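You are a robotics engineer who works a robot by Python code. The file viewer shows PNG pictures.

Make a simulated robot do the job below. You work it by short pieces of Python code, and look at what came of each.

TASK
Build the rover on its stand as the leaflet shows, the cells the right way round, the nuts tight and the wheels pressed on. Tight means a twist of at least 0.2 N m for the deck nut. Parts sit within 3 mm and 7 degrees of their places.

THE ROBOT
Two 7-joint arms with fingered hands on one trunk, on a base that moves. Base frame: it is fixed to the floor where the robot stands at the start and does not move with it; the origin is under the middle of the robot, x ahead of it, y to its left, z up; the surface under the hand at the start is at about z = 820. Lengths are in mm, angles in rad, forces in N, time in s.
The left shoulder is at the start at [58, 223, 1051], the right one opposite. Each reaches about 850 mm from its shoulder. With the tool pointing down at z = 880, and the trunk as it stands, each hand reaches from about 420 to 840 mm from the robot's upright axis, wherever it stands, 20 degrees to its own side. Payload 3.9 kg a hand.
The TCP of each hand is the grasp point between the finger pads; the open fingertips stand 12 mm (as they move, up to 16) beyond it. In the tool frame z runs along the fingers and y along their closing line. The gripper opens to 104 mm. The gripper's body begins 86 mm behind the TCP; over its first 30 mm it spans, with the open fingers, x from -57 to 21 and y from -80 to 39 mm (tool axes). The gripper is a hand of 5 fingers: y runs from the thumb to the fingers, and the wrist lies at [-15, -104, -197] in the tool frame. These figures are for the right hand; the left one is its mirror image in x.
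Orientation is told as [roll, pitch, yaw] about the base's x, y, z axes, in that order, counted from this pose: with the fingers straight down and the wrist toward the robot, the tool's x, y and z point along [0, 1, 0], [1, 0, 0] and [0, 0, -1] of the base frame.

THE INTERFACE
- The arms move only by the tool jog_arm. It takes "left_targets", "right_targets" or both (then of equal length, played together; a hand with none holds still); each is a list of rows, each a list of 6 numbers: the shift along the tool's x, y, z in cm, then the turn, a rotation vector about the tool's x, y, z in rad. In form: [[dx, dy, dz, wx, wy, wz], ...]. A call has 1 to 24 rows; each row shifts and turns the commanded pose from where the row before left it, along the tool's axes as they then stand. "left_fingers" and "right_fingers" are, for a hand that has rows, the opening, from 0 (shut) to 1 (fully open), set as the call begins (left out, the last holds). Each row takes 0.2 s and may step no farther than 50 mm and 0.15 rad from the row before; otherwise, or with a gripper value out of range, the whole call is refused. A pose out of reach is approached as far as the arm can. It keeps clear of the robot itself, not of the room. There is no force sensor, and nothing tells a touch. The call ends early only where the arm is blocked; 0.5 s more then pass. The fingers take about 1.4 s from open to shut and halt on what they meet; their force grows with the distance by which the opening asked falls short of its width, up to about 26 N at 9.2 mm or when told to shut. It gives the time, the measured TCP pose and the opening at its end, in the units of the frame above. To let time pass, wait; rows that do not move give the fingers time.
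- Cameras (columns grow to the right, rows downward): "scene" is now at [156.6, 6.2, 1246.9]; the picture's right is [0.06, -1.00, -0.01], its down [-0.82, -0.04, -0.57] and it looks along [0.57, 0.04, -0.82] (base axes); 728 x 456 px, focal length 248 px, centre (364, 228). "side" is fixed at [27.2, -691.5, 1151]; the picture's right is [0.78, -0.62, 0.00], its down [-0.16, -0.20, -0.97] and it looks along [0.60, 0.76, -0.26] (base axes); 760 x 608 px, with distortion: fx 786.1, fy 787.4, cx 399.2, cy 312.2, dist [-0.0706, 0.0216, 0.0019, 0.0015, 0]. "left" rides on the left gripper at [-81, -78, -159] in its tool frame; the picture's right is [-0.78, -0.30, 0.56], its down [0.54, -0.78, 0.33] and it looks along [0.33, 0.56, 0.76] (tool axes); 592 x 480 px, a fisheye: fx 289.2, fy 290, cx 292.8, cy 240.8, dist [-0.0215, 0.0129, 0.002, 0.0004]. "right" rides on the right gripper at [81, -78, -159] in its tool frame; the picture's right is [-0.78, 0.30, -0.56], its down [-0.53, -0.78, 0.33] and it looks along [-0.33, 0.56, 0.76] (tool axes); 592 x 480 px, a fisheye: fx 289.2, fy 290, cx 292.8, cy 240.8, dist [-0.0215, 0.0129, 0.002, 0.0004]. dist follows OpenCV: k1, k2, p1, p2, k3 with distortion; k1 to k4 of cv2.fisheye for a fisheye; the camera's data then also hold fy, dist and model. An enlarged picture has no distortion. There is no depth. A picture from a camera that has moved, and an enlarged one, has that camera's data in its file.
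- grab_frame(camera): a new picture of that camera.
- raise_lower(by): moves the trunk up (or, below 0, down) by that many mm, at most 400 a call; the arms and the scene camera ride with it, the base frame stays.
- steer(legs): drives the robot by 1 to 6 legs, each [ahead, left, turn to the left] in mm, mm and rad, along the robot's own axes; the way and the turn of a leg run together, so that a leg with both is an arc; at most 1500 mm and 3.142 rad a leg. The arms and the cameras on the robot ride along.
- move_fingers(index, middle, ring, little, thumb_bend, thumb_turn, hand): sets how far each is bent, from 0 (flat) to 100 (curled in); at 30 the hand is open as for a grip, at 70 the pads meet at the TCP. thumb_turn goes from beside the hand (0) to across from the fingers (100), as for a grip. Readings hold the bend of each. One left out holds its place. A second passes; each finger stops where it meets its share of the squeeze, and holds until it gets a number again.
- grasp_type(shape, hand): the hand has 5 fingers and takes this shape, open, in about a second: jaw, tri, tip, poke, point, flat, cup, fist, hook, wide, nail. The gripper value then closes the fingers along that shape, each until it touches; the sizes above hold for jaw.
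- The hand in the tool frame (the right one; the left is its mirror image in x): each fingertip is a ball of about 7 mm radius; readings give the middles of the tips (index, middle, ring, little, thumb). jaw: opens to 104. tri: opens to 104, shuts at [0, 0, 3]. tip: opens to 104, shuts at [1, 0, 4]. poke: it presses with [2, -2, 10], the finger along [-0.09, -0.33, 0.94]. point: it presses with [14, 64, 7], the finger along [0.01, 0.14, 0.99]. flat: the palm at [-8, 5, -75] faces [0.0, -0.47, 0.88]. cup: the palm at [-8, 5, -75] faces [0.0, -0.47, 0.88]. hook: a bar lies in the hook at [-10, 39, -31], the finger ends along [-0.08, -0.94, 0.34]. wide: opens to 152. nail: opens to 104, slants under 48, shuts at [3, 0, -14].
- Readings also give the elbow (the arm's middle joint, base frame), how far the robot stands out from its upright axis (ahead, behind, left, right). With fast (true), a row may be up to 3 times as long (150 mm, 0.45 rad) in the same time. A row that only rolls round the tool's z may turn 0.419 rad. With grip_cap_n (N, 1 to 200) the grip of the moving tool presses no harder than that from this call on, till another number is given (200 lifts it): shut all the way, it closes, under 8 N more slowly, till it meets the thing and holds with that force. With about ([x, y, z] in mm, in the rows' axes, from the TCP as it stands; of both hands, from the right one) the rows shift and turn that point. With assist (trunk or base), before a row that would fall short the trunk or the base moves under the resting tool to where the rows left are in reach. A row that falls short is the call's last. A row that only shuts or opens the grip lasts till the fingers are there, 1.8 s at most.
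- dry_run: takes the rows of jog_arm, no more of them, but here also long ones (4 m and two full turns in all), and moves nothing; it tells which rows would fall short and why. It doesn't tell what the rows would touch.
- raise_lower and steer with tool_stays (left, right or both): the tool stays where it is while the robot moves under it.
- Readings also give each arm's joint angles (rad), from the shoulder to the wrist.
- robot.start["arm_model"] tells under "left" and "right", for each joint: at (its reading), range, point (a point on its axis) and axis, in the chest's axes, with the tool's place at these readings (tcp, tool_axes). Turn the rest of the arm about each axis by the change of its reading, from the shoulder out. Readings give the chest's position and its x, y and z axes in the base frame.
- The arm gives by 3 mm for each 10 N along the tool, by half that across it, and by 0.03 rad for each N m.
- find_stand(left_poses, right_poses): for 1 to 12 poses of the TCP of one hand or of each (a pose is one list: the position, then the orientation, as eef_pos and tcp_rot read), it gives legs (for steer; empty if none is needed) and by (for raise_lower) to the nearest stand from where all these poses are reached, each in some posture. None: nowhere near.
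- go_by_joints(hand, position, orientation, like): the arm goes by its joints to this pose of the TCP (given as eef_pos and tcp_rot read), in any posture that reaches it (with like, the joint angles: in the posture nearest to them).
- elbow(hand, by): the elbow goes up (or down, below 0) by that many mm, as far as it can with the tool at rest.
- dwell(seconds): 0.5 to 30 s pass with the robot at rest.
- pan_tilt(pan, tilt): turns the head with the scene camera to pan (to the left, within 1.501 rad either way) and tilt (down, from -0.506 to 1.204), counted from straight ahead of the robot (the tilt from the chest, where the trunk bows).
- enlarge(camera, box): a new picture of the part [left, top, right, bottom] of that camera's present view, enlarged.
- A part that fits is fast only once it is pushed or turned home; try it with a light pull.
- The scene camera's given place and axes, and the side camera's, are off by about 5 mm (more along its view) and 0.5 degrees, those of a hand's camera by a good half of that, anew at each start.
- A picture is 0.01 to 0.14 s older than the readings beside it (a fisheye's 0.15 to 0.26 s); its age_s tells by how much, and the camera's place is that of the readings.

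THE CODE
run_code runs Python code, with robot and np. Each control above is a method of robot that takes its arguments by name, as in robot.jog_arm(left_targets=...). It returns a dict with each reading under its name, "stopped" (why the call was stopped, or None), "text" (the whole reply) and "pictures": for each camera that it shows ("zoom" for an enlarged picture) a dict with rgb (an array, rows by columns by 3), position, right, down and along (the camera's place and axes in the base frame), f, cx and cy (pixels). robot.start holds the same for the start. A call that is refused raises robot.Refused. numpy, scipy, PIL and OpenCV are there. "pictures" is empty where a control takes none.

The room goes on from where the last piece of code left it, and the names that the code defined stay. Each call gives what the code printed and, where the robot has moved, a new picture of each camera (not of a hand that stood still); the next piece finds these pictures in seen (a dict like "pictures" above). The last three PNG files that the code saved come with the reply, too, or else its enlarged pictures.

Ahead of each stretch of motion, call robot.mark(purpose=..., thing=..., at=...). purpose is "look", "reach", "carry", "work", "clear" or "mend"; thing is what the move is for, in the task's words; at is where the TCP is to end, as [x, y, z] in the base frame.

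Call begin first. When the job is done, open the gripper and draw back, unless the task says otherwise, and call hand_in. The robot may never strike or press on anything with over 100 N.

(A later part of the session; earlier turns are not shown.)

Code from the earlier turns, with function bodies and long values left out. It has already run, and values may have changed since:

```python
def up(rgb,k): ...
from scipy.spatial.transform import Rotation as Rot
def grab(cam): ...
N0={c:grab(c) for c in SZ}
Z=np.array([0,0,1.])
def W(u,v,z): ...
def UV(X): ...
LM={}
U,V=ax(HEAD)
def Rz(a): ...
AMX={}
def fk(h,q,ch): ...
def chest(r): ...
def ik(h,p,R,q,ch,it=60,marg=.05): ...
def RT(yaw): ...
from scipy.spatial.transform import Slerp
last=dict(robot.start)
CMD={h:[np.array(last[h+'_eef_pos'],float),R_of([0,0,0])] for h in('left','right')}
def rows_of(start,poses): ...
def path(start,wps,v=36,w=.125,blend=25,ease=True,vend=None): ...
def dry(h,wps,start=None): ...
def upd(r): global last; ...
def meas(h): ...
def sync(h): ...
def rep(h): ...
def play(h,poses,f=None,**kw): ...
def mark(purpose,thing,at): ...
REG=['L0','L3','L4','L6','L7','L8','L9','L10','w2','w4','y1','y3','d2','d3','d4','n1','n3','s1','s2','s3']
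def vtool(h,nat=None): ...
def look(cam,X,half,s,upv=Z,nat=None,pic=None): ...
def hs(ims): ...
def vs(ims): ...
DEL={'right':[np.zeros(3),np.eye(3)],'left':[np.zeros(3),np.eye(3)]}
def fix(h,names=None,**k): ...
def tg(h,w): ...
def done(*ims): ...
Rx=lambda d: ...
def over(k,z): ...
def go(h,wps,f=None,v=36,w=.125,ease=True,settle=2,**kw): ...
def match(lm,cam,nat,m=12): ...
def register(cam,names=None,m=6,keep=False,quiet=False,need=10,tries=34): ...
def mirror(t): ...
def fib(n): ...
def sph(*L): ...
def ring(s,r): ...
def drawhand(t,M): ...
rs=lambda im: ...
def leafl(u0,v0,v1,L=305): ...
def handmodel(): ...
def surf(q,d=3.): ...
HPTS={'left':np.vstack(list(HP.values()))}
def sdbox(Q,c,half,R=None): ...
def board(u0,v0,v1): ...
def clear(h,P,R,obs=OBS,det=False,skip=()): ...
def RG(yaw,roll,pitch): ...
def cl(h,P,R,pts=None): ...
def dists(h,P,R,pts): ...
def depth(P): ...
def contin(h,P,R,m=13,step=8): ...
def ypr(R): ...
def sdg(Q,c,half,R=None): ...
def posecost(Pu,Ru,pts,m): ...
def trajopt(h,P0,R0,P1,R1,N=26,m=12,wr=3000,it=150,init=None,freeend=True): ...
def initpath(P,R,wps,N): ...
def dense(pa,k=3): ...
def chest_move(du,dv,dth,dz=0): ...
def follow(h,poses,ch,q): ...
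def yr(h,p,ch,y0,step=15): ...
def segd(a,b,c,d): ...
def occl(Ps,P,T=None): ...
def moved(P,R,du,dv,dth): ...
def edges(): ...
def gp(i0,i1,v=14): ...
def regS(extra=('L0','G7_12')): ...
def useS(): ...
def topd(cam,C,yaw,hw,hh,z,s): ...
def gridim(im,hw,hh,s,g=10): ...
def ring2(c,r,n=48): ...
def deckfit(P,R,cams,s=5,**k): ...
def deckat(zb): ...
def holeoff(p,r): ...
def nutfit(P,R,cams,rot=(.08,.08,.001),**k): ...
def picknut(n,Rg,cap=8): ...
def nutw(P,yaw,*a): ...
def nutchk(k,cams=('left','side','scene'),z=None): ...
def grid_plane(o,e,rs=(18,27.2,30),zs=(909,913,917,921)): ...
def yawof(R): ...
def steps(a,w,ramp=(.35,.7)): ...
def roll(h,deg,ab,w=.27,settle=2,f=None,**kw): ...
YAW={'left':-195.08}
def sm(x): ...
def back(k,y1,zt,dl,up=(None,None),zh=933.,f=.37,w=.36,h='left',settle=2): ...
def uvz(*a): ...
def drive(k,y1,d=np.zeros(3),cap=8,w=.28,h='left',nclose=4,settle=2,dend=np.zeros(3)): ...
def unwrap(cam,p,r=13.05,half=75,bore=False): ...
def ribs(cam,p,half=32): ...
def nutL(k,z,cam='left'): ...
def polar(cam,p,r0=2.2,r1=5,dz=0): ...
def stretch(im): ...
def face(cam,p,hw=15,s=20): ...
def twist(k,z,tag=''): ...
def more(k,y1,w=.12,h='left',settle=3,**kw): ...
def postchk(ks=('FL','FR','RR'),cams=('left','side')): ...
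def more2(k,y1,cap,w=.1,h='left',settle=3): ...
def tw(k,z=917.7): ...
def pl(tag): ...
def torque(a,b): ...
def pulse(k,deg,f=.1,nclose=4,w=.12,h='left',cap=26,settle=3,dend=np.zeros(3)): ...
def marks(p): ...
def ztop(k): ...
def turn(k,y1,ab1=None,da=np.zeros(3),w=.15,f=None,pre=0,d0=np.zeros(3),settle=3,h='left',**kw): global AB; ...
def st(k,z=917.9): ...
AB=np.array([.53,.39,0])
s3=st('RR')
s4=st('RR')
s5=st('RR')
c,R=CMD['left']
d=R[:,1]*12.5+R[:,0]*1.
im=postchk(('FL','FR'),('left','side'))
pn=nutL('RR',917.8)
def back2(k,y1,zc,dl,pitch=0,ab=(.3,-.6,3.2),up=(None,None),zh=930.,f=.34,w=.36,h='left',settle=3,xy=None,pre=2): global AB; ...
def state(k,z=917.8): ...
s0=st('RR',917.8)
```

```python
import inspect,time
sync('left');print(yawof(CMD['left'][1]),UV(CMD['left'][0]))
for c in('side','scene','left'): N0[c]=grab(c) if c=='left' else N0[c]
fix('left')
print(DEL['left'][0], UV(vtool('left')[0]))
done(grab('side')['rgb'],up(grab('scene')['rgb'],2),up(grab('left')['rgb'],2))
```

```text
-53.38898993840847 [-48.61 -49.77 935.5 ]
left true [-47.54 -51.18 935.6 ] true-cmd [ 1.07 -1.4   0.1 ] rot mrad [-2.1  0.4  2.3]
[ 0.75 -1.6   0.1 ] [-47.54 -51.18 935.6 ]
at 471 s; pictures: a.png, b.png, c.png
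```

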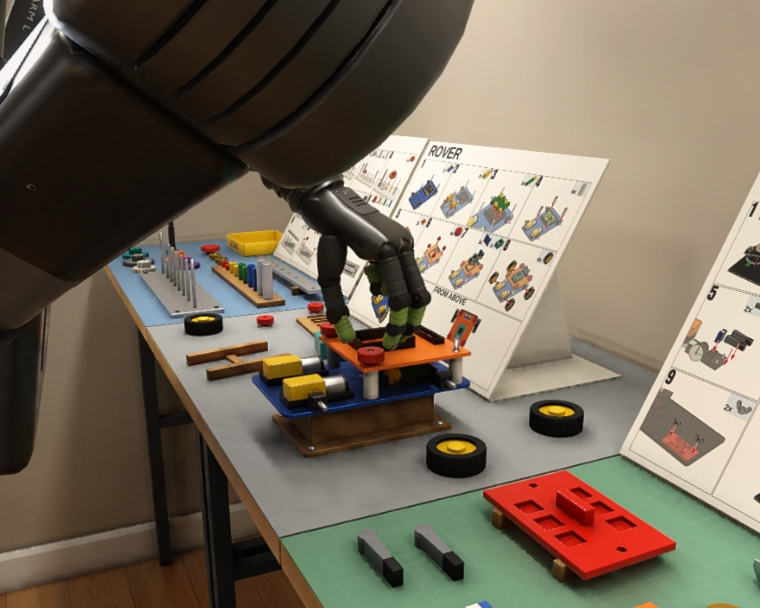

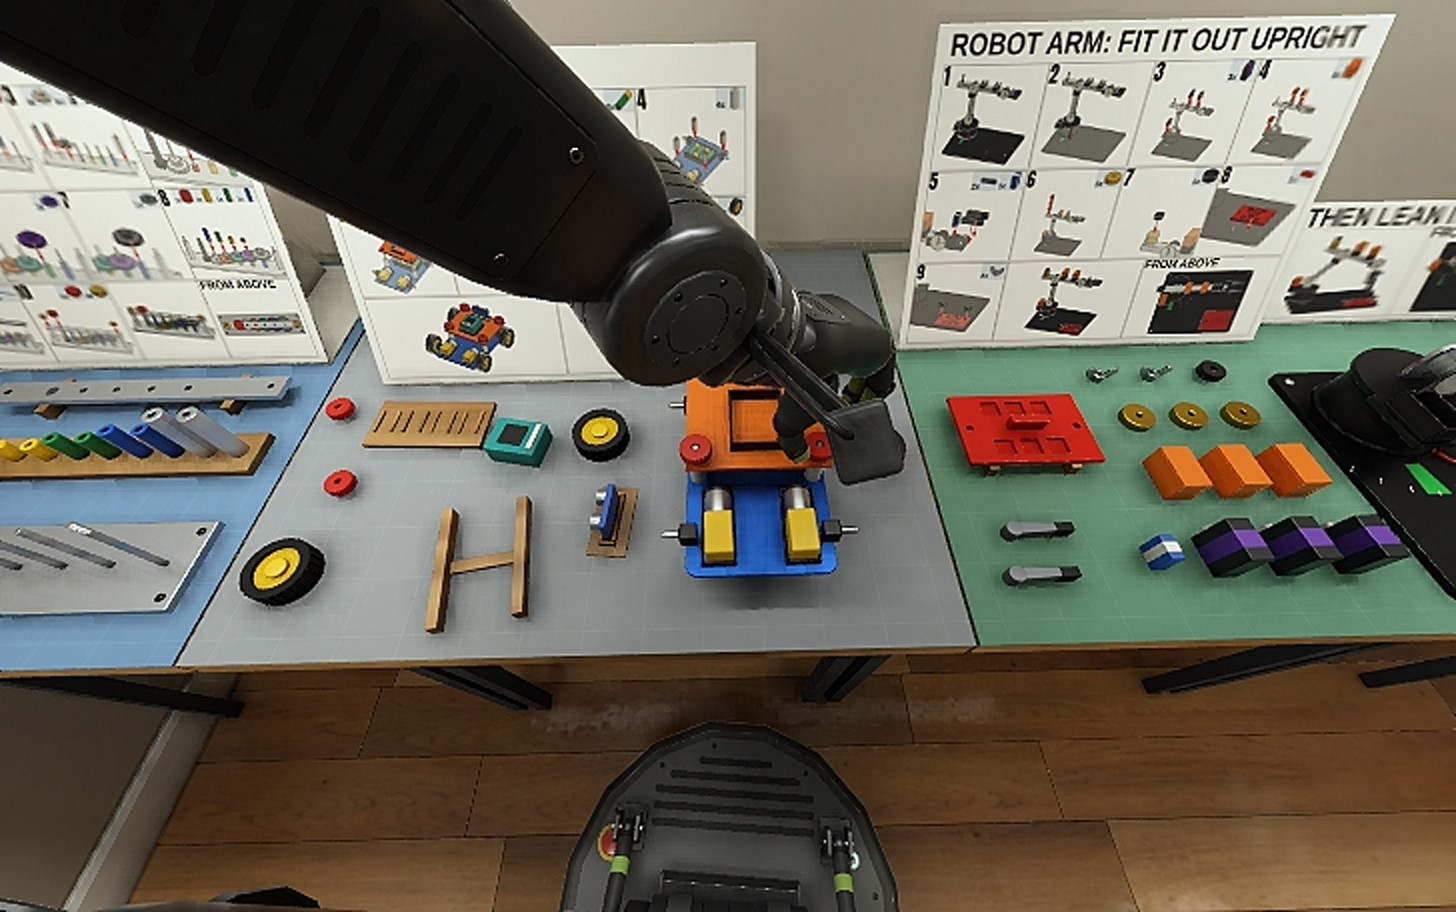

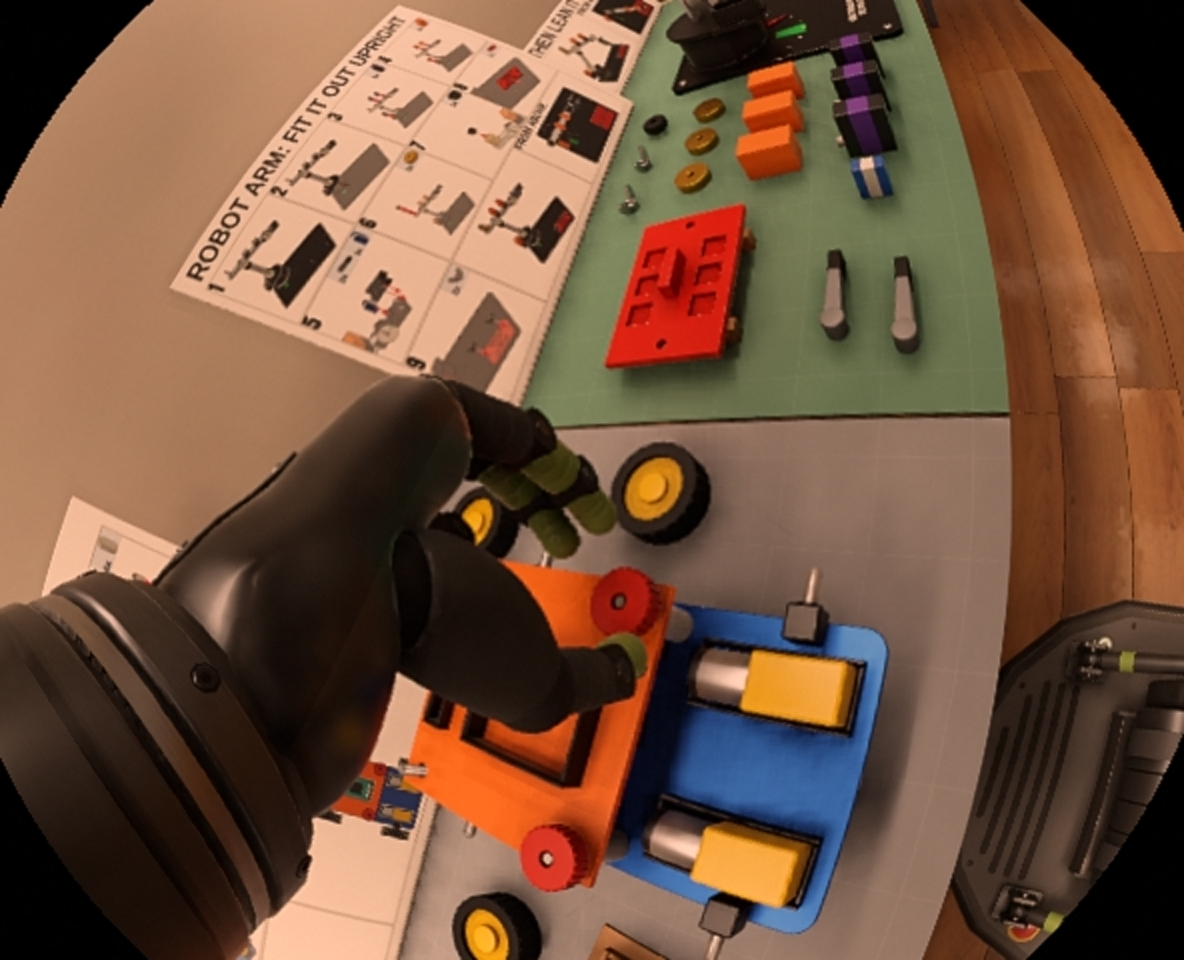

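```python
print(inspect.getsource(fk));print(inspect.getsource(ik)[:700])
ch=chest(last);q0=np.array(last['left_joint angles']);P0,R0=meas('left')
def selfm(h,P,R,q,ch,n=40,st=.08,sg=1):
    out=[];prev=None;lim=AMX[h]['lim']
    for i in range(n):
        for _ in range(4):
            Pq,Rc,Ps,As=fk(h,q,ch);J=np.vstack([np.cross(As,Pq-Ps).T/300,As.T]);e=np.r_[(P-Pq)/300,Rot.from_matrix(R@Rc.T).as_rotvec()];q=q+np.linalg.pinv(J)@e
        out.append((q.copy(),Ps[3].copy()));nv=np.linalg.svd(J)[2][-1]
        if prev is None:
            nv=nv*np.sign(fk(h,q+.01*nv,ch)[2][3][2]-Ps[3][2])*sg
        elif nv@prev<0: nv=-nv
        prev=nv;q=q+st*nv
    return out
for q,e in selfm('left',P0,R0,q0,ch,n=48,sg=-1)[::3]: print(q,e)
print()
Rg_=RT(16)@Rx(-6)
q,e,_=ik('left',over('RR',916.4),Rg_,np.array([2.6,-.1,-2,2,1.7,-1.1,2.15]),ch,150);print(e)
for sg in(1,-1):
    for q_,e in selfm('left',over('RR',916.4),Rg_,q,ch,n=15,sg=sg)[::2]: print(q_,e)
done()
```

```text
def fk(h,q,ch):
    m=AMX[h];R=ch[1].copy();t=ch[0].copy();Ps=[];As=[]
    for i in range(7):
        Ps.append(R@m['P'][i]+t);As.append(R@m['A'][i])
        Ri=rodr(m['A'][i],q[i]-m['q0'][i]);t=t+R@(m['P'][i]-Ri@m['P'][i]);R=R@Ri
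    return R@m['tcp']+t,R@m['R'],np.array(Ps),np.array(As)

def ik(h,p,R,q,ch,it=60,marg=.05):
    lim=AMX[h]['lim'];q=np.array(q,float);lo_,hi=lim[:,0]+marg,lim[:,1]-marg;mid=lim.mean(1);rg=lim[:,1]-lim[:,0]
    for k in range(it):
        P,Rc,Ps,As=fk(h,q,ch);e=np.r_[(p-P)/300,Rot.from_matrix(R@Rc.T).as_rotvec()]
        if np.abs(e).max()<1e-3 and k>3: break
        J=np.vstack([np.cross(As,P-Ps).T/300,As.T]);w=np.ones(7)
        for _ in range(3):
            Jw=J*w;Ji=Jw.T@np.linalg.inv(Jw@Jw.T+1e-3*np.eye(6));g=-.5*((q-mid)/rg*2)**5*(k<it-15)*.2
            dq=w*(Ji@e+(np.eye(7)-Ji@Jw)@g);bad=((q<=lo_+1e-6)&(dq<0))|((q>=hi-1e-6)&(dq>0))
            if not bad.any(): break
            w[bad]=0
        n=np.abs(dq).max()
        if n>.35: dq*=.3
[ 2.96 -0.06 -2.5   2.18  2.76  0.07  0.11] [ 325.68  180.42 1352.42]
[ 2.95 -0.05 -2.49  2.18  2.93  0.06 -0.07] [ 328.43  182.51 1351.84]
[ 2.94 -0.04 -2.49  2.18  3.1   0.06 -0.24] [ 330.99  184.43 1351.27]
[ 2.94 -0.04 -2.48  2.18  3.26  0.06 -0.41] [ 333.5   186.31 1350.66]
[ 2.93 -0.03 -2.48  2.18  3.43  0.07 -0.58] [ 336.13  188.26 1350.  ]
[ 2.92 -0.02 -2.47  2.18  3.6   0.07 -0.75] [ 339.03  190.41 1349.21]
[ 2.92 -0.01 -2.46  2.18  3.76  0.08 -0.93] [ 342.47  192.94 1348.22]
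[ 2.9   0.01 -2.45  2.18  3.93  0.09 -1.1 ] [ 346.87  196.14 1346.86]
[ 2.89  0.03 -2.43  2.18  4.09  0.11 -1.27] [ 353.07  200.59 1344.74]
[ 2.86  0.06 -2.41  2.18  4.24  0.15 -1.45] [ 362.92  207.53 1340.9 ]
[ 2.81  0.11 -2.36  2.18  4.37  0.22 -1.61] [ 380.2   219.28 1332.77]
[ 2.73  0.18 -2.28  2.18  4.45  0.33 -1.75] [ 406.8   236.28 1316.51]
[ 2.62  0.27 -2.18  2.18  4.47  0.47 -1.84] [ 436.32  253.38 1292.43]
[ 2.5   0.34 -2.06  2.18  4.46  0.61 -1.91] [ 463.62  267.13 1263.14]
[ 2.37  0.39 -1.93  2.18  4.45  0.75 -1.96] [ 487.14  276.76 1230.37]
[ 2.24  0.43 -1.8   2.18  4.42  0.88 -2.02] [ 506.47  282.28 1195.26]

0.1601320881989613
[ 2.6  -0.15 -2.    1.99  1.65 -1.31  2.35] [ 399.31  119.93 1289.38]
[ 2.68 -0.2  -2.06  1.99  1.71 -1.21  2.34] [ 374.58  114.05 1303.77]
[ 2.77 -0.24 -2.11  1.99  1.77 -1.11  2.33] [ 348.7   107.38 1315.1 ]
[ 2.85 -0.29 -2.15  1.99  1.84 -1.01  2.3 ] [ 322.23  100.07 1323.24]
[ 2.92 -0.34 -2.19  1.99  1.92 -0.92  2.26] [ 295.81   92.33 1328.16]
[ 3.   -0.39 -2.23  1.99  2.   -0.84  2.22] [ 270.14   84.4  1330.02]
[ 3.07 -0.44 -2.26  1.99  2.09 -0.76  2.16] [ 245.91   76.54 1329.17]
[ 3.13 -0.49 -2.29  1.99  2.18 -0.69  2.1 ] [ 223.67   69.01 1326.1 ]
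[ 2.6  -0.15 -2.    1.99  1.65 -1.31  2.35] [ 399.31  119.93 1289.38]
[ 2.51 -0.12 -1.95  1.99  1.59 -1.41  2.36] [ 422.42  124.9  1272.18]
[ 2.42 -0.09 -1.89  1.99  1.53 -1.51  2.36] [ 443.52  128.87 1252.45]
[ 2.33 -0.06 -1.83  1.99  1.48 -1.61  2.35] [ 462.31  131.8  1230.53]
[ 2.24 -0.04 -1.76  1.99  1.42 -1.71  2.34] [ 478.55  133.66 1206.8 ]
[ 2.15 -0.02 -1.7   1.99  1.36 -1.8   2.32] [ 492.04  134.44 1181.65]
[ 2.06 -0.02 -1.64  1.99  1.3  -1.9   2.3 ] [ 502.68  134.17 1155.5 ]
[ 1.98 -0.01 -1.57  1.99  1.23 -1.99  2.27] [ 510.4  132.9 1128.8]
at 471 s; pictures: a.png
```

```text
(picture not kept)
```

```python
def jpath(h,qa,qb,ch,n=12):
    for t in np.linspace(0,1,n+1):
        P,R,Ps,_=fk(h,qa+(qb-qa)*t,ch);Q=UV(P+HPTS[h]@R.T);print(round(t,2),UV(P),'yaw %.0f'%yawof(R),'tilt %.1f'%np.degrees(np.arccos(-R[2,2])),'low',Q[:,2].min().round(0),'elbow',Ps[3].round(0))
for like in([2.33,-0.06,-1.83,1.99,1.48,-1.61,2.35],[2.6,-0.15,-2.,1.99,1.65,-1.31,2.35]):
    q1,e,_=ik('left',over('RR',945),Rg_,np.array(like),ch,16);print(q1,e);jpath('left',q0,q1,ch)
print(dry('left',[(P0+10*Z,RT(-70))]))
print(dry('left',[(P0+10*Z,RT(14))]))
done()
```

```text
[ 2.38 -0.03 -1.78  1.97  1.52 -1.63  2.29] 9.430392695548471e-08
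0.0 [-51.24 -52.29 935.98] yaw -53 tilt 4.4 low 923.0 elbow [ 322.  178. 1353.]
0.08 [-82.07 -52.48 916.69] yaw -52 tilt 5.7 low 903.0 elbow [ 336.  174. 1347.]
0.17 [-107.28  -48.33  902.49] yaw -50 tilt 13.2 low 886.0 elbow [ 349.  170. 1340.]
0.25 [-125.89  -41.81  892.58] yaw -47 tilt 19.4 low 874.0 elbow [ 362.  167. 1333.]
0.33 [-137.54  -34.71  886.21] yaw -42 tilt 23.9 low 866.0 elbow [ 374.  163. 1325.]
0.42 [-142.39  -28.52  882.82] yaw -36 tilt 26.7 low 861.0 elbow [ 386.  160. 1316.]
0.5 [-140.92  -24.38  882.1 ] yaw -29 tilt 27.6 low 861.0 elbow [ 397.  157. 1307.]
0.58 [-133.87  -22.98  884.03] yaw -21 tilt 26.7 low 863.0 elbow [ 409.  154. 1298.]
0.67 [-122.1   -24.58  888.84] yaw -14 tilt 23.9 low 869.0 elbow [ 419.  151. 1288.]
0.75 [-106.59  -28.99  896.91] yaw -7 tilt 19.5 low 880.0 elbow [ 430.  149. 1277.]
0.83 [-88.3  -35.54 908.73] yaw 0 tilt 13.5 low 894.0 elbow [ 440.  146. 1266.]
0.92 [-68.25 -43.14 924.7 ] yaw 8 tilt 6.8 low 913.0 elbow [ 449.  144. 1255.]
1.0 [-47.42 -50.33 945.  ] yaw 16 tilt 6.0 low 931.0 elbow [ 458.  142. 1243.]
[ 2.62 -0.11 -1.95  1.97  1.68 -1.36  2.29] 8.677540685582954e-08
0.0 [-51.24 -52.29 935.98] yaw -53 tilt 4.4 low 923.0 elbow [ 322.  178. 1353.]
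0.08 [-74.45 -52.86 922.42] yaw -51 tilt 4.4 low 910.0 elbow [ 329.  174. 1349.]
0.17 [-93.41 -50.34 911.84] yaw -48 tilt 10.3 low 897.0 elbow [ 337.  170. 1346.]
0.25 [-107.58  -45.94  903.94] yaw -44 tilt 15.4 low 887.0 elbow [ 344.  167. 1342.]
0.33 [-116.73  -40.79  898.44] yaw -39 tilt 19.2 low 880.0 elbow [ 350.  163. 1337.]
0.42 [-120.9   -35.88  895.16] yaw -32 tilt 21.6 low 875.0 elbow [ 357.  159. 1333.]
0.5 [-120.3   -32.    894.05] yaw -25 tilt 22.4 low 874.0 elbow [ 364.  156. 1328.]
0.58 [-115.34  -29.78  895.19] yaw -18 tilt 21.8 low 876.0 elbow [ 370.  152. 1323.]
0.67 [-106.55  -29.64  898.78] yaw -11 tilt 19.6 low 880.0 elbow [ 376.  149. 1318.]
0.75 [-94.56 -31.78 905.17] yaw -4 tilt 15.9 low 889.0 elbow [ 382.  145. 1313.]
0.83 [-80.14 -36.17 914.75] yaw 3 tilt 10.9 low 900.0 elbow [ 388.  142. 1308.]
0.92 [-64.12 -42.53 927.91] yaw 9 tilt 5.4 low 916.0 elbow [ 394.  139. 1302.]
1.0 [-47.42 -50.33 945.  ] yaw 16 tilt 6.0 low 931.0 elbow [ 400.  136. 1297.]
every row is in reach
left fingertips at the last pose, as now bent (base frame): [[444.0, -139.0, 940.0], [461.0, -137.0, 940.0], [473.0, -103.0, 999.0], [484.0, -100.0, 1006.0], [446.0, -87.0, 941.0]]
left hand would fall short: row 1 (row 1: joint 1, 5 at its end (1 is at the shoulder); short by 11.0 mm and 1.169 rad; another posture of the arm reaches the last pose; with assist the robot looks for a place from which the rows are in reach)
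left fingertips at the last pose, as now bent (base frame): [[475.0, -121.0, 940.0], [474.0, -104.0, 940.0], [442.0, -88.0, 999.0], [441.0, -77.0, 1006.0], [424.0, -114.0, 941.0]]
at 471 s; pictures: scene, side, a.png
```

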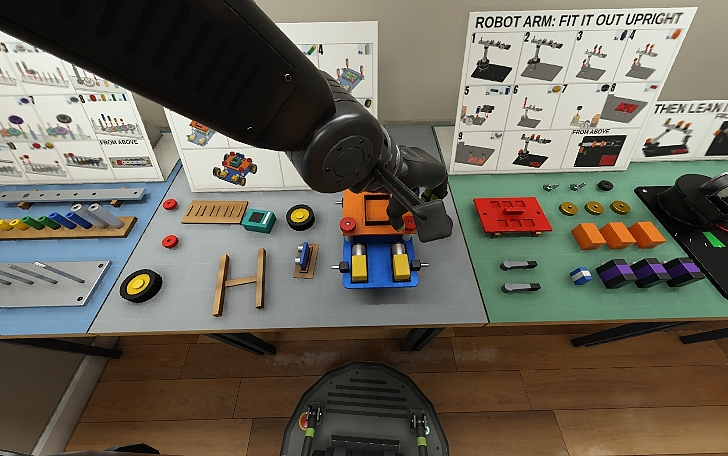

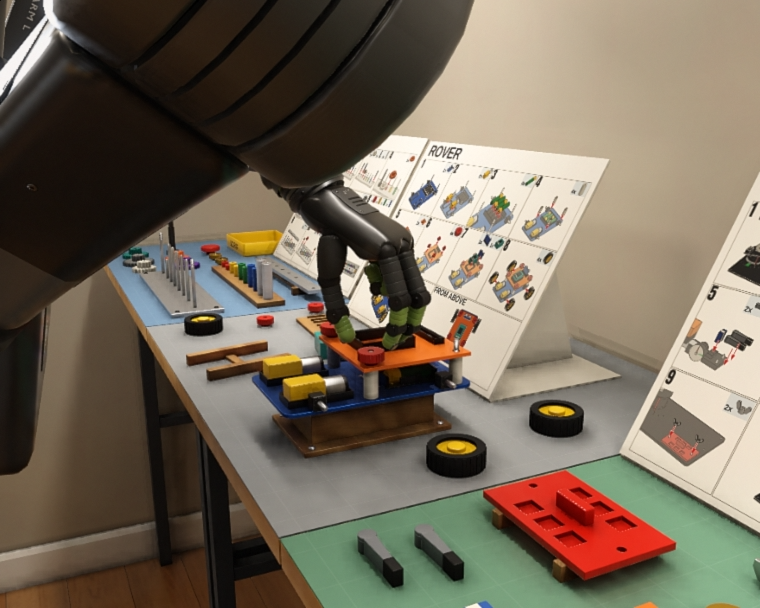

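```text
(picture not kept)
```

```python
_,_,Ps,As=fk('left',q0,ch);print('axis6',As[5]@np.array([U,V,Z]).T,'in tool',R0.T@As[5])
def dryp(h,ps):
    out=robot.dry_run(**{h+'_targets':rows_of(CMD[h],ps[:24])});return out['text'].split('\n')[0]
for a in(-.1,-.16,-.25):
    R1=Rot.from_rotvec(As[5]*a).as_matrix()@R0
    for y1 in(-53,-40):
        Rv=Rz(np.radians(y1+53))@R1
        ps=path(CMD['left'],[(P0+4*Z,Rv),(over('RR',934),RT(14)@Rx(-6))],w=.14)
        print(a,y1,len(ps),dryp('left',ps))
fl=follow('left',ps,ch,q0)
for f in fl: print(round(f[0],1),f[2],f[3][3].round(0))
done()
```

```text
axis6 [-0.85 -0.53 -0.08] in tool [-0.99 -0.09  0.07]
-0.1 -53 11 every row is in reach
-0.1 -40 11 left hand would fall short: row 2, 3, 4, 5, 6, 7, 8, 9, 10 (row 2: joint 1, 5 at its end (1 is at the shoulder); short by 2.0 mm and 0.105 rad; another posture of the arm reaches the last pose; with assist the robot looks for a place from which the rows are in reach)
-0.16 -53 12 every row is in reach
-0.16 -40 11 left hand would fall short: row 2, 3, 4, 5, 6, 7, 8, 9, 10 (row 2: joint 1, 5 at its end (1 is at the shoulder); short by 2.0 mm and 0.105 rad; another posture of the arm reaches the last pose; with assist the robot looks for a place from which the rows are in reach)
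-0.25 -53 12 every row is in reach
-0.25 -40 11 left hand would fall short: row 2 (row 2: joint 1, 5 at its end (1 is at the shoulder); short by 3.0 mm and 0.122 rad; another posture of the arm reaches the last pose; with assist the robot looks for a place from which the rows are in reach)
0.2 [ 2.85  0.06 -2.38  2.16  1.43 -0.2   1.39] [ 367.  208. 1339.]
0.4 [ 2.78  0.1  -2.28  2.1   1.77 -0.4   1.11] [ 387.  212. 1328.]
0.4 [ 2.67  0.13 -2.15  2.02  1.85 -0.66  1.08] [ 416.  213. 1307.]
0.3 [ 2.63  0.13 -2.09  2.02  1.77 -0.78  1.26] [ 423.  209. 1301.]
0.2 [ 2.61  0.11 -2.05  2.04  1.67 -0.88  1.49] [ 426.  204. 1297.]
0.2 [ 2.58  0.1  -2.    2.05  1.6  -1.01  1.68] [ 432.  196. 1291.]
0.1 [ 2.54  0.07 -1.95  2.06  1.55 -1.14  1.85] [ 437.  186. 1284.]
0.1 [ 2.51  0.04 -1.91  2.05  1.53 -1.26  2.  ] [ 441.  173. 1276.]
0.1 [ 2.48  0.   -1.88  2.03  1.53 -1.38  2.14] [ 442.  159. 1269.]
0.0 [ 2.46 -0.04 -1.86  2.01  1.54 -1.48  2.26] [ 442.  145. 1263.]
0.0 [ 2.43 -0.05 -1.85  2.    1.53 -1.53  2.3 ] [ 446.  140. 1257.]
at 471 s; pictures: scene, side, a.png
```

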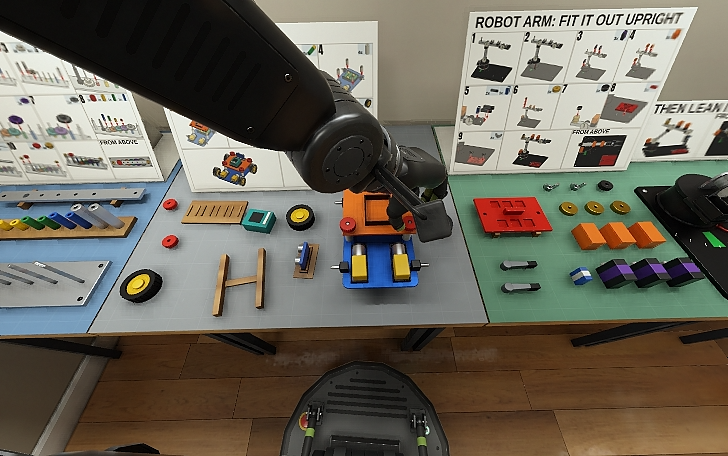

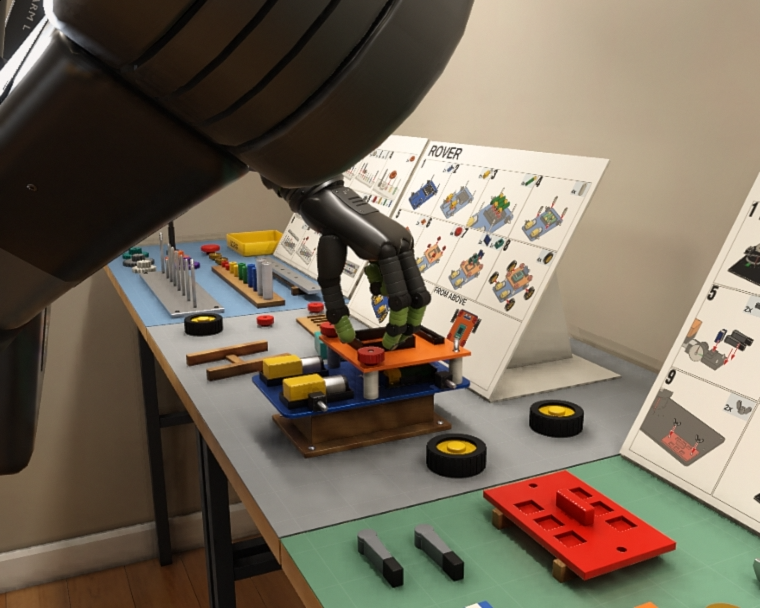

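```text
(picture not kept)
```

```python
R1=Rot.from_rotvec(As[5]*-.2).as_matrix()@R0
Rg_=RT(15)@Rx(-6)
ps=path(CMD['left'],[(P0+4*Z,R1),tg('left',(over('RR',936),Rg_))],w=.14)
t=dryp('left',ps);print(t)
if 'every' in t:
    mark('mend','deck nut, rear right',over('RR',936))
    r=play('left',ps+[ps[-1]]);print(last['left_elbow'])
    if 'short' not in r['text']:
        YAW['left']=15
        r=upd(robot.elbow(hand='left',by=float(1235-last['left_elbow'][2])));print(r['text']);rep('left')
        fix('left')
done()
```

```text
every row is in reach
left t 473.9 cmd [-48.49 -48.93 935.9 ] meas-cmd [-1.02 -0.02 -1.8 ] rot(mrad) [-3.5  1.8 -0.4] w 37.0 q [ 2.85 -0.23 -2.11  2.    1.84 -1.07  2.25]
[331.9, 117.5, 1330.5]
t: 475.4
left_eef_pos: [450.5, -111.5, 934.6]
left_tcp_rot: [-0.001, -0.103, 0.045]
left_width: 37.0
left_shape: tri
left_bend: [56.0, 57.0, 95.0, 96.0, 55.0, 100.0]
left_fingertips: [[-9.0, 25.1, 4.1], [8.0, 25.5, 3.9], [25.0, -6.6, -54.9], [36.0, -7.6, -61.3], [0.2, -25.1, 3.5]]
left_joint angles: [2.367, -0.037, -1.778, 1.995, 1.506, -1.628, 2.306]
left_elbow: [459.5, 145.1, 1237.4]
right_eef_pos: [432.6, -415.7, 1226.6]
right_tcp_rot: [0.002, 0.0, 0.138]
right_width: 30.0
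right_shape: tip
right_bend: [58.0, 93.0, 95.0, 96.0, 58.0, 100.0]
right_fingertips: [[-0.3, 22.0, 4.0], [-7.8, -4.0, -47.6], [-25.3, -6.9, -55.9], [-36.2, -7.8, -62.7], [-0.5, -22.9, 3.3]]
right_joint angles: [2.459, 0.977, -1.312, 1.323, 1.798, -1.834, 0.072]
right_elbow: [149.4, -464.0, 1183.9]
trunk travel left (down, up): [-175.0, 216.0]
robot x, y, heading: [95.3, 57.9, -0.296]
stands out: [511.0, 424.0, 277.0, 555.0]
chest position: [115.0, 47.0, 1054.2]
chest axes: [[0.9427, -0.287, -0.1701], [0.2916, 0.9565, 0.0022], [0.1621, -0.0517, 0.9854]]
head pan, tilt: [0.058, 0.798]
left t 475.4 cmd [-48.49 -48.93 935.9 ] meas-cmd [-0.6  -0.03 -1.3 ] rot(mrad) [-3.5  1.8 -2.4] w 37.0 q [ 2.37 -0.04 -1.78  2.    1.51 -1.63  2.31]
left reg n 10 med 0.04 bad [] e [ 0.61 -2.58  1.82]
left true [-45.98 -49.86 935.45] true-cmd [ 2.51 -0.93 -0.44] rot mrad [-3.1  3.8  1.5]
at 475 s; pictures: scene, left, side, a.png
```

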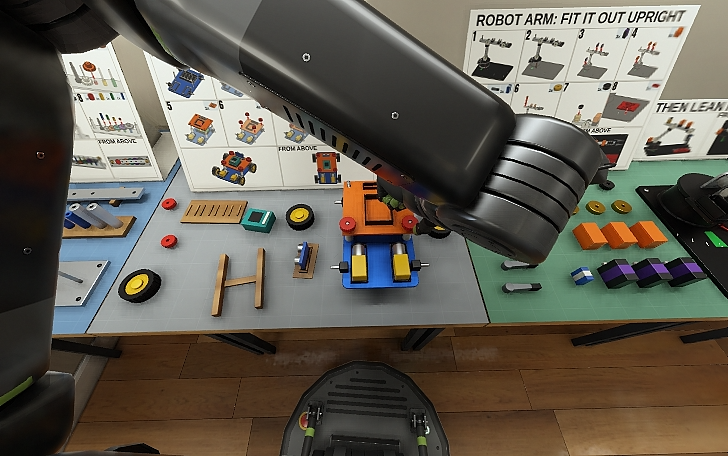

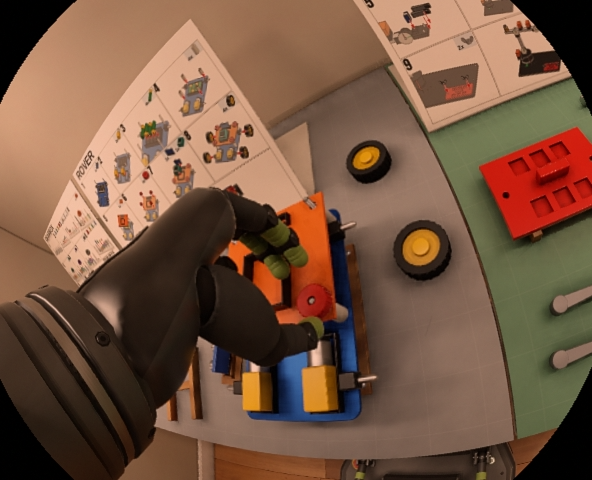

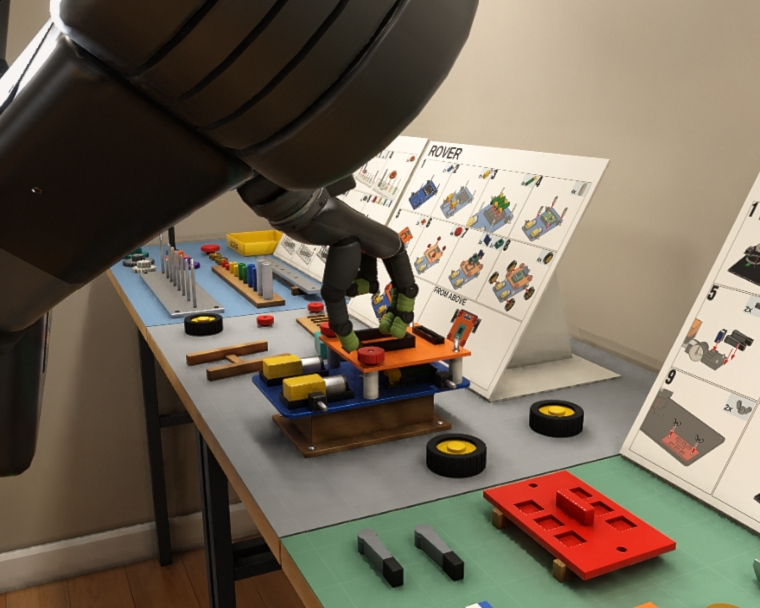

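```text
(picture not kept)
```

```python
AB=np.array([.3,-.6,3.2]);dl=uvz(2.5,-1.,1.3)
Rc=CMD['left'][1];a1=over('RR',913.3)-dl;g=a1-Rc@AB
mark('work','deck nut, rear right',g)
go('left',[(g+6*Z,Rc,10),(g,Rc,4)],f=.35,settle=3)
s0=st('RR');print(UV(s0['P']));done(s0['im'],s0['v'],look('side',over('RR',912),(40,30),8)['rgb'])
```

```text
left t 477.1 cmd [-49.59 -49.56 915.24] meas-cmd [ 0.49 -0.32  0.06] rot(mrad) [-0.8  3.6 -1.1] w 37.9 q [ 2.18 -0.03 -1.72  2.01  1.37 -1.77  2.33]
yaw 15 twist 0.9 d [ 2.33 -0.91  0.05] axis in tool [0.27 0.57 2.07] rib 13.2 tips [-9.  25.1  4.1] [ 7.9 26.   4.3] [  0.2 -25.1   3.5] z [913.8, 913.7, 909.3]
   nut [-46.58 -50.02] marks 43.2 q 0.21
[-47.26 -50.47 915.3 ]
at 477 s; pictures: scene, left, side, a.png, b.png, c.png
```

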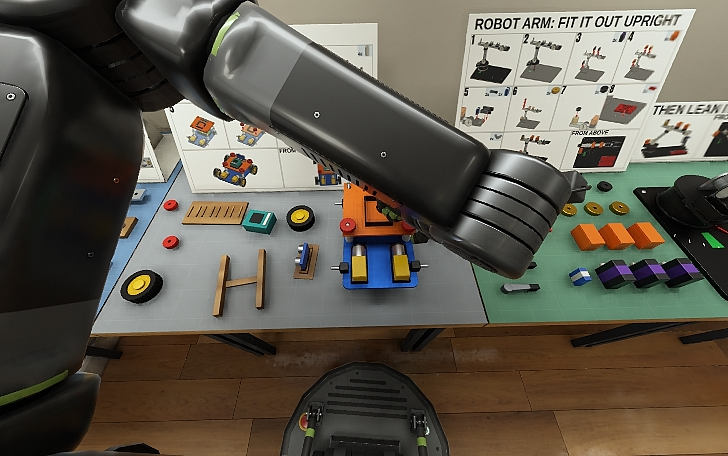

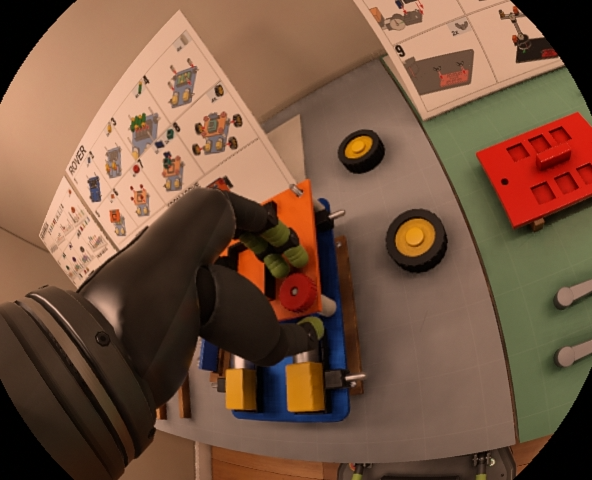

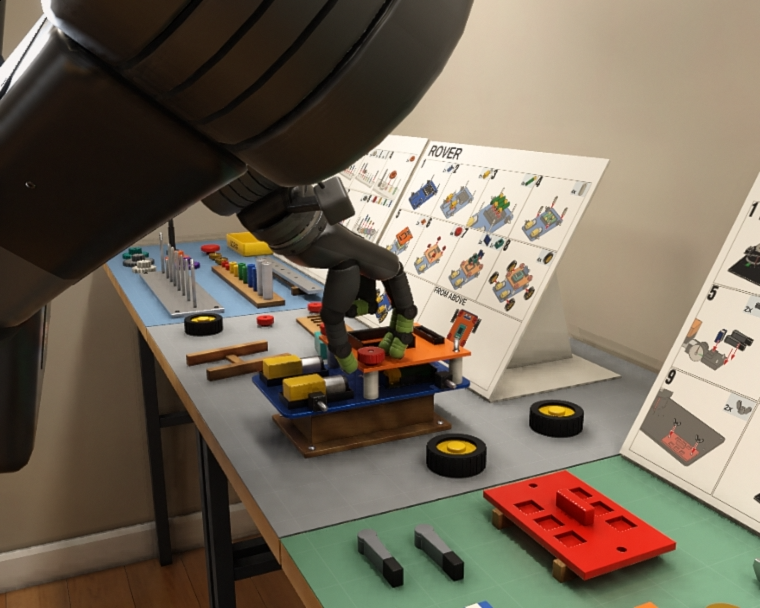

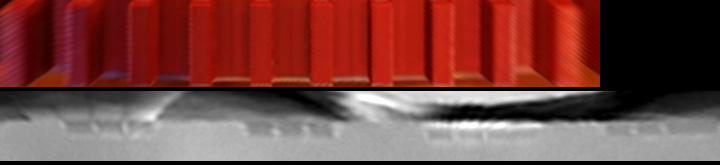

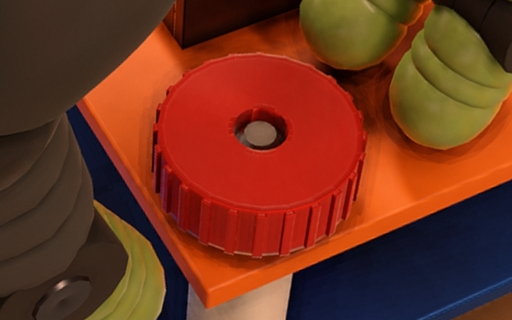

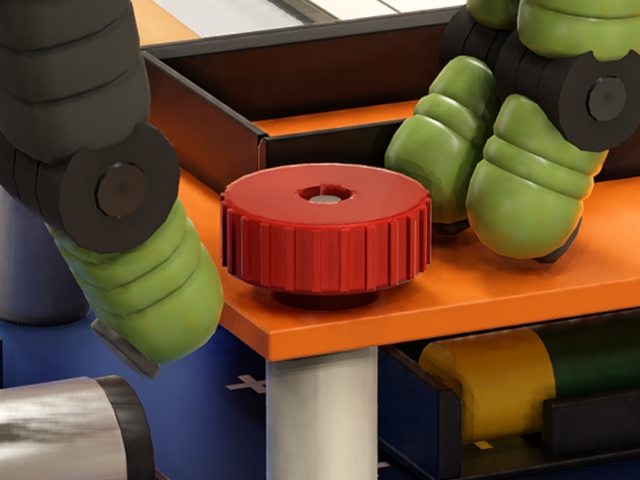

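```python
turn('RR',0,ab1=(0.8,4.5,3.2),pre=6,d0=1.5*Z,f=.05,grip_cap_n=200)
s1=st('RR');torque(s1,dict(s0,R=Rz(np.radians(-15))@s0['R'],P=s0['P']+(CMD['left'][0]-g)));done(vs([s0['im'],s1['im']]),s1['v'],look('side',over('RR',912),(40,30),8)['rgb'])
```

```text
left t 479.6 cmd [-54.73 -50.13 916.21] meas-cmd [ 1.79 -0.89 -1.01] rot(mrad) [ 4.1 -0.3  8.1] w 15.7 q [ 2.18  0.05 -1.71  2.11  1.26 -1.66  2.15]
yaw 0 twist 10.4 d [ 4.35 -0.8  -0.32] axis in tool [0.41 1.97 2.82] rib 12.0 tips [-8.7 16.1  4.1] [ 8.6 16.4  4.6] [ -3.2 -13.9   2. ] z [913.5, 913.1, 912.4]
   nut [-48.12 -50.49] marks 47.5 q 0.36
springback 9.5 mrad, side force [13.5  0.7] torque 0.320
at 480 s; pictures: scene, left, side, a.png, b.png, c.png
```

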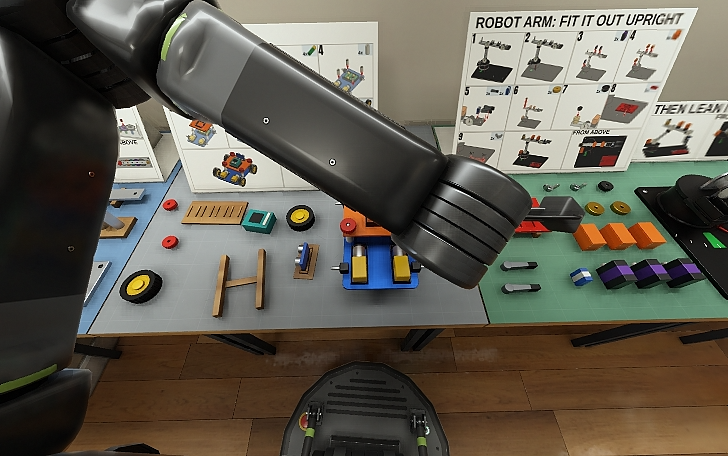

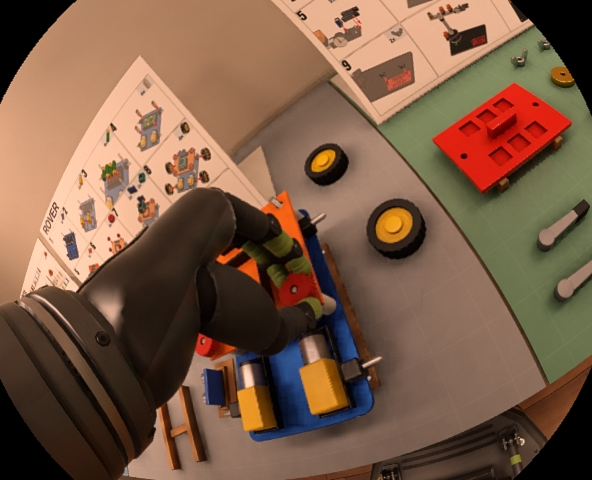

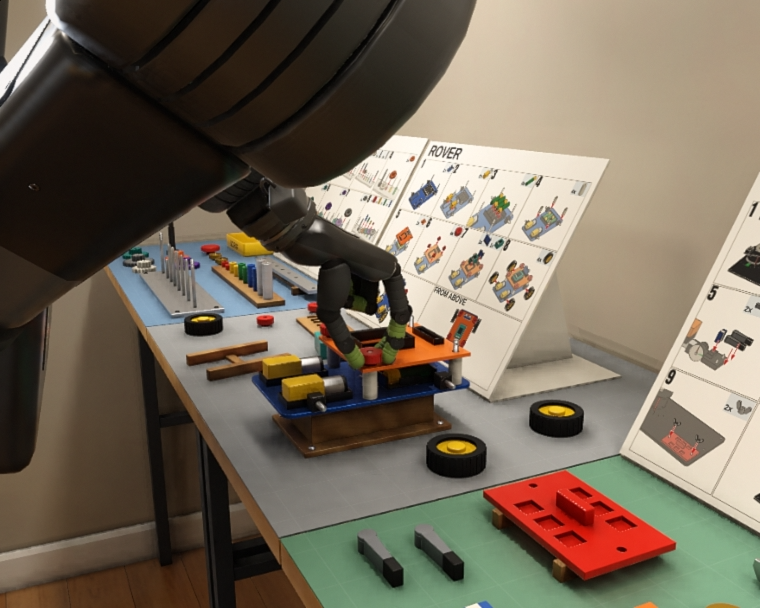

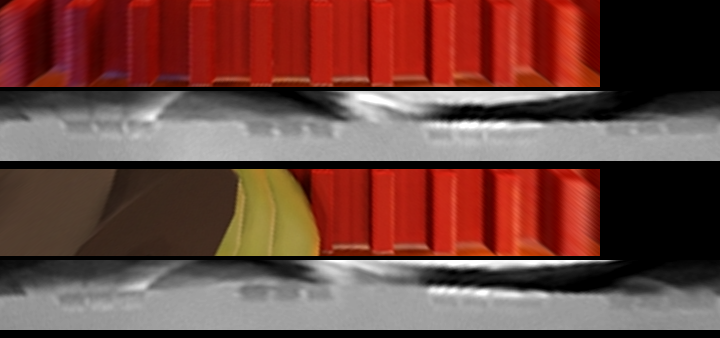

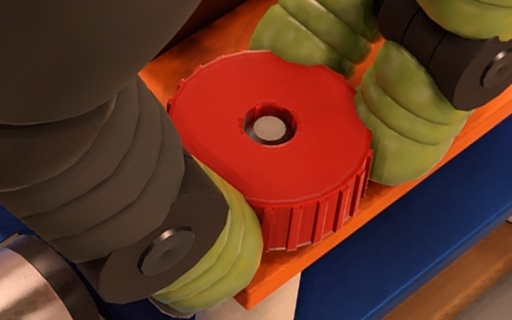

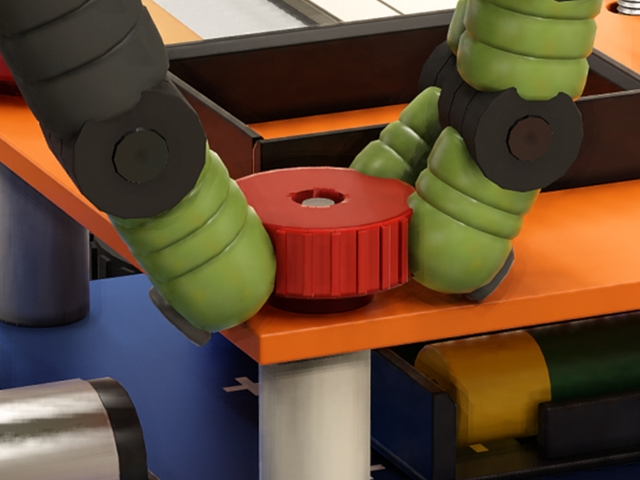

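```python
turn('RR',-14,da=.6*Z)
s2=st('RR');done(vs([s1['im'],s2['im']]),s2['v'],look('side',over('RR',912),(40,30),8)['rgb'])
```

```text
left t 481.1 cmd [-54.78 -48.94 916.81] meas-cmd [ 2.56 -2.13 -1.81] rot(mrad) [ 0.  -0.3  9. ] w 15.7 q [ 2.16  0.15 -1.71  2.2   1.16 -1.52  1.94]
yaw -14 twist 9.6 d [ 4.   -2.49  0.07] axis in tool [2.33 2.36 3.85] rib 3.8 tips [-8.1 15.5  3.8] [ 8.6 16.4  4.6] [ -4.3 -13.1   1.1] z [914.7, 914.0, 914.4]
   nut [-47.56 -49.8 ] marks 43.8 q 0.07
at 481 s; pictures: scene, left, side, a.png, b.png, c.png
```

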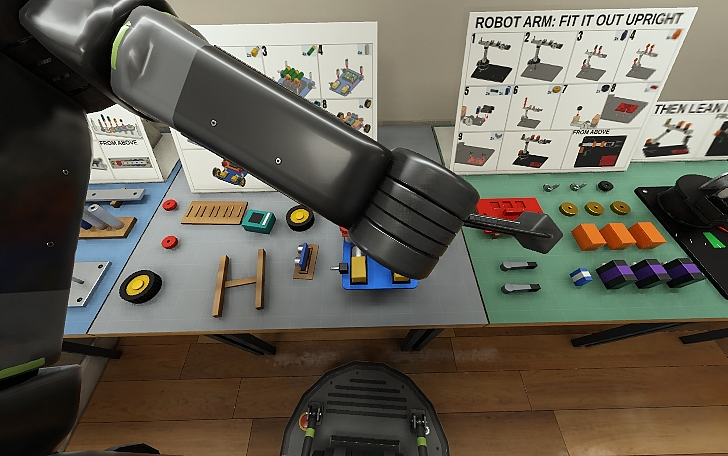

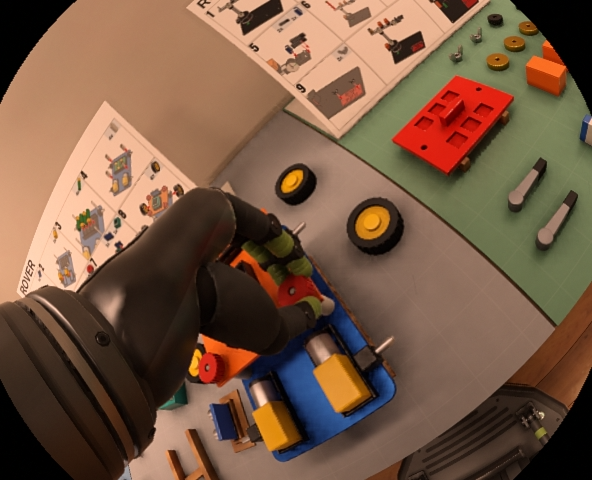

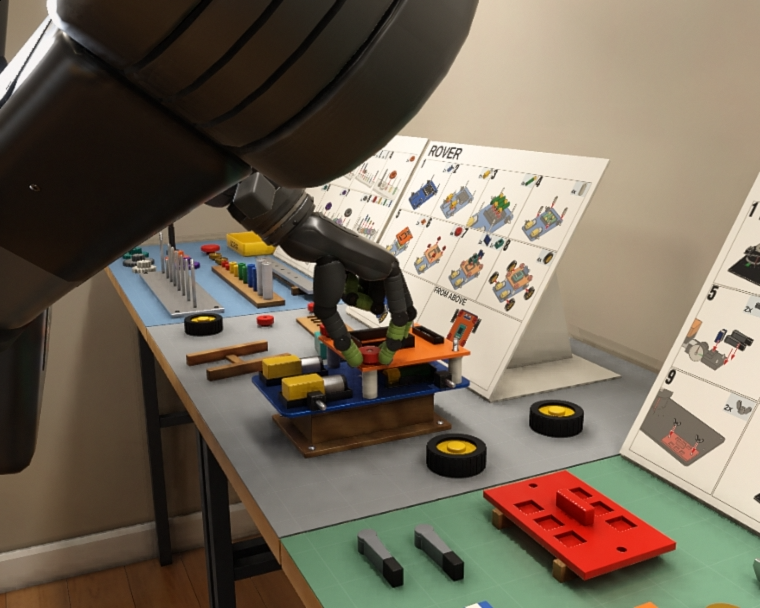

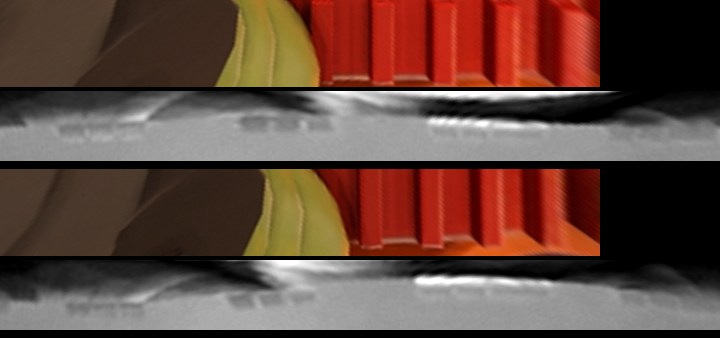

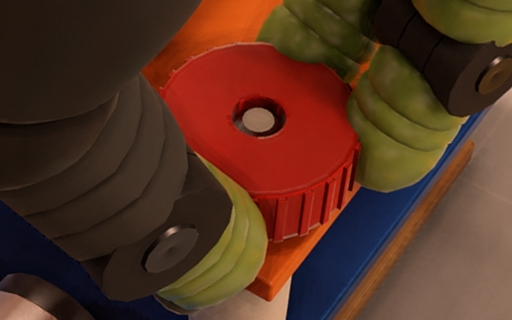

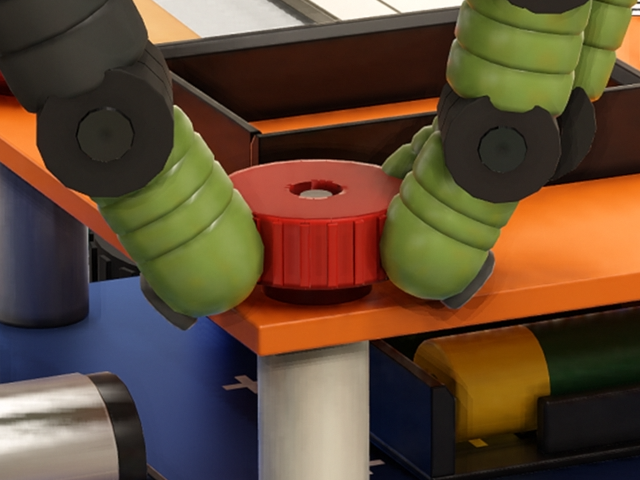

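```python
play('left',[(CMD['left'][0]+.02*(i%2)*Z,CMD['left'][1]) for i in range(1,5)],.37)
s3=st('RR');torque(s2,s3);pc=postchk(('FL','FR'));done(vs([s0['im'],s3['im']]),s3['v'],look('side',over('RR',912),(40,30),8)['rgb'])
```

```text
left t 483.1 cmd [-54.78 -48.94 916.81] meas-cmd [ 0.03 -0.32 -1.41] rot(mrad) [3.2 4.  2.2] w 38.2 q [ 2.16  0.16 -1.71  2.2   1.16 -1.51  1.94]
yaw -14 twist 1.7 d [ 1.72 -1.23  0.01] axis in tool [1.08 4.94 4.04] rib 12.4 tips [-9.6 27.3  4.1] [ 8.7 26.6  4.7] [  0.  -26.9   2.9] z [915.5, 914.9, 911.2]
   nut [-47.63 -50.4 ] marks 53.7 q 0.36
springback 8.0 mrad, side force [15.2 -8.4] torque 0.317
FL [-0.91 -2.1  -0.16]; FR [ 0.26  0.22 -0.  ];
at 483 s; pictures: scene, left, side, a.png, b.png, c.png
```

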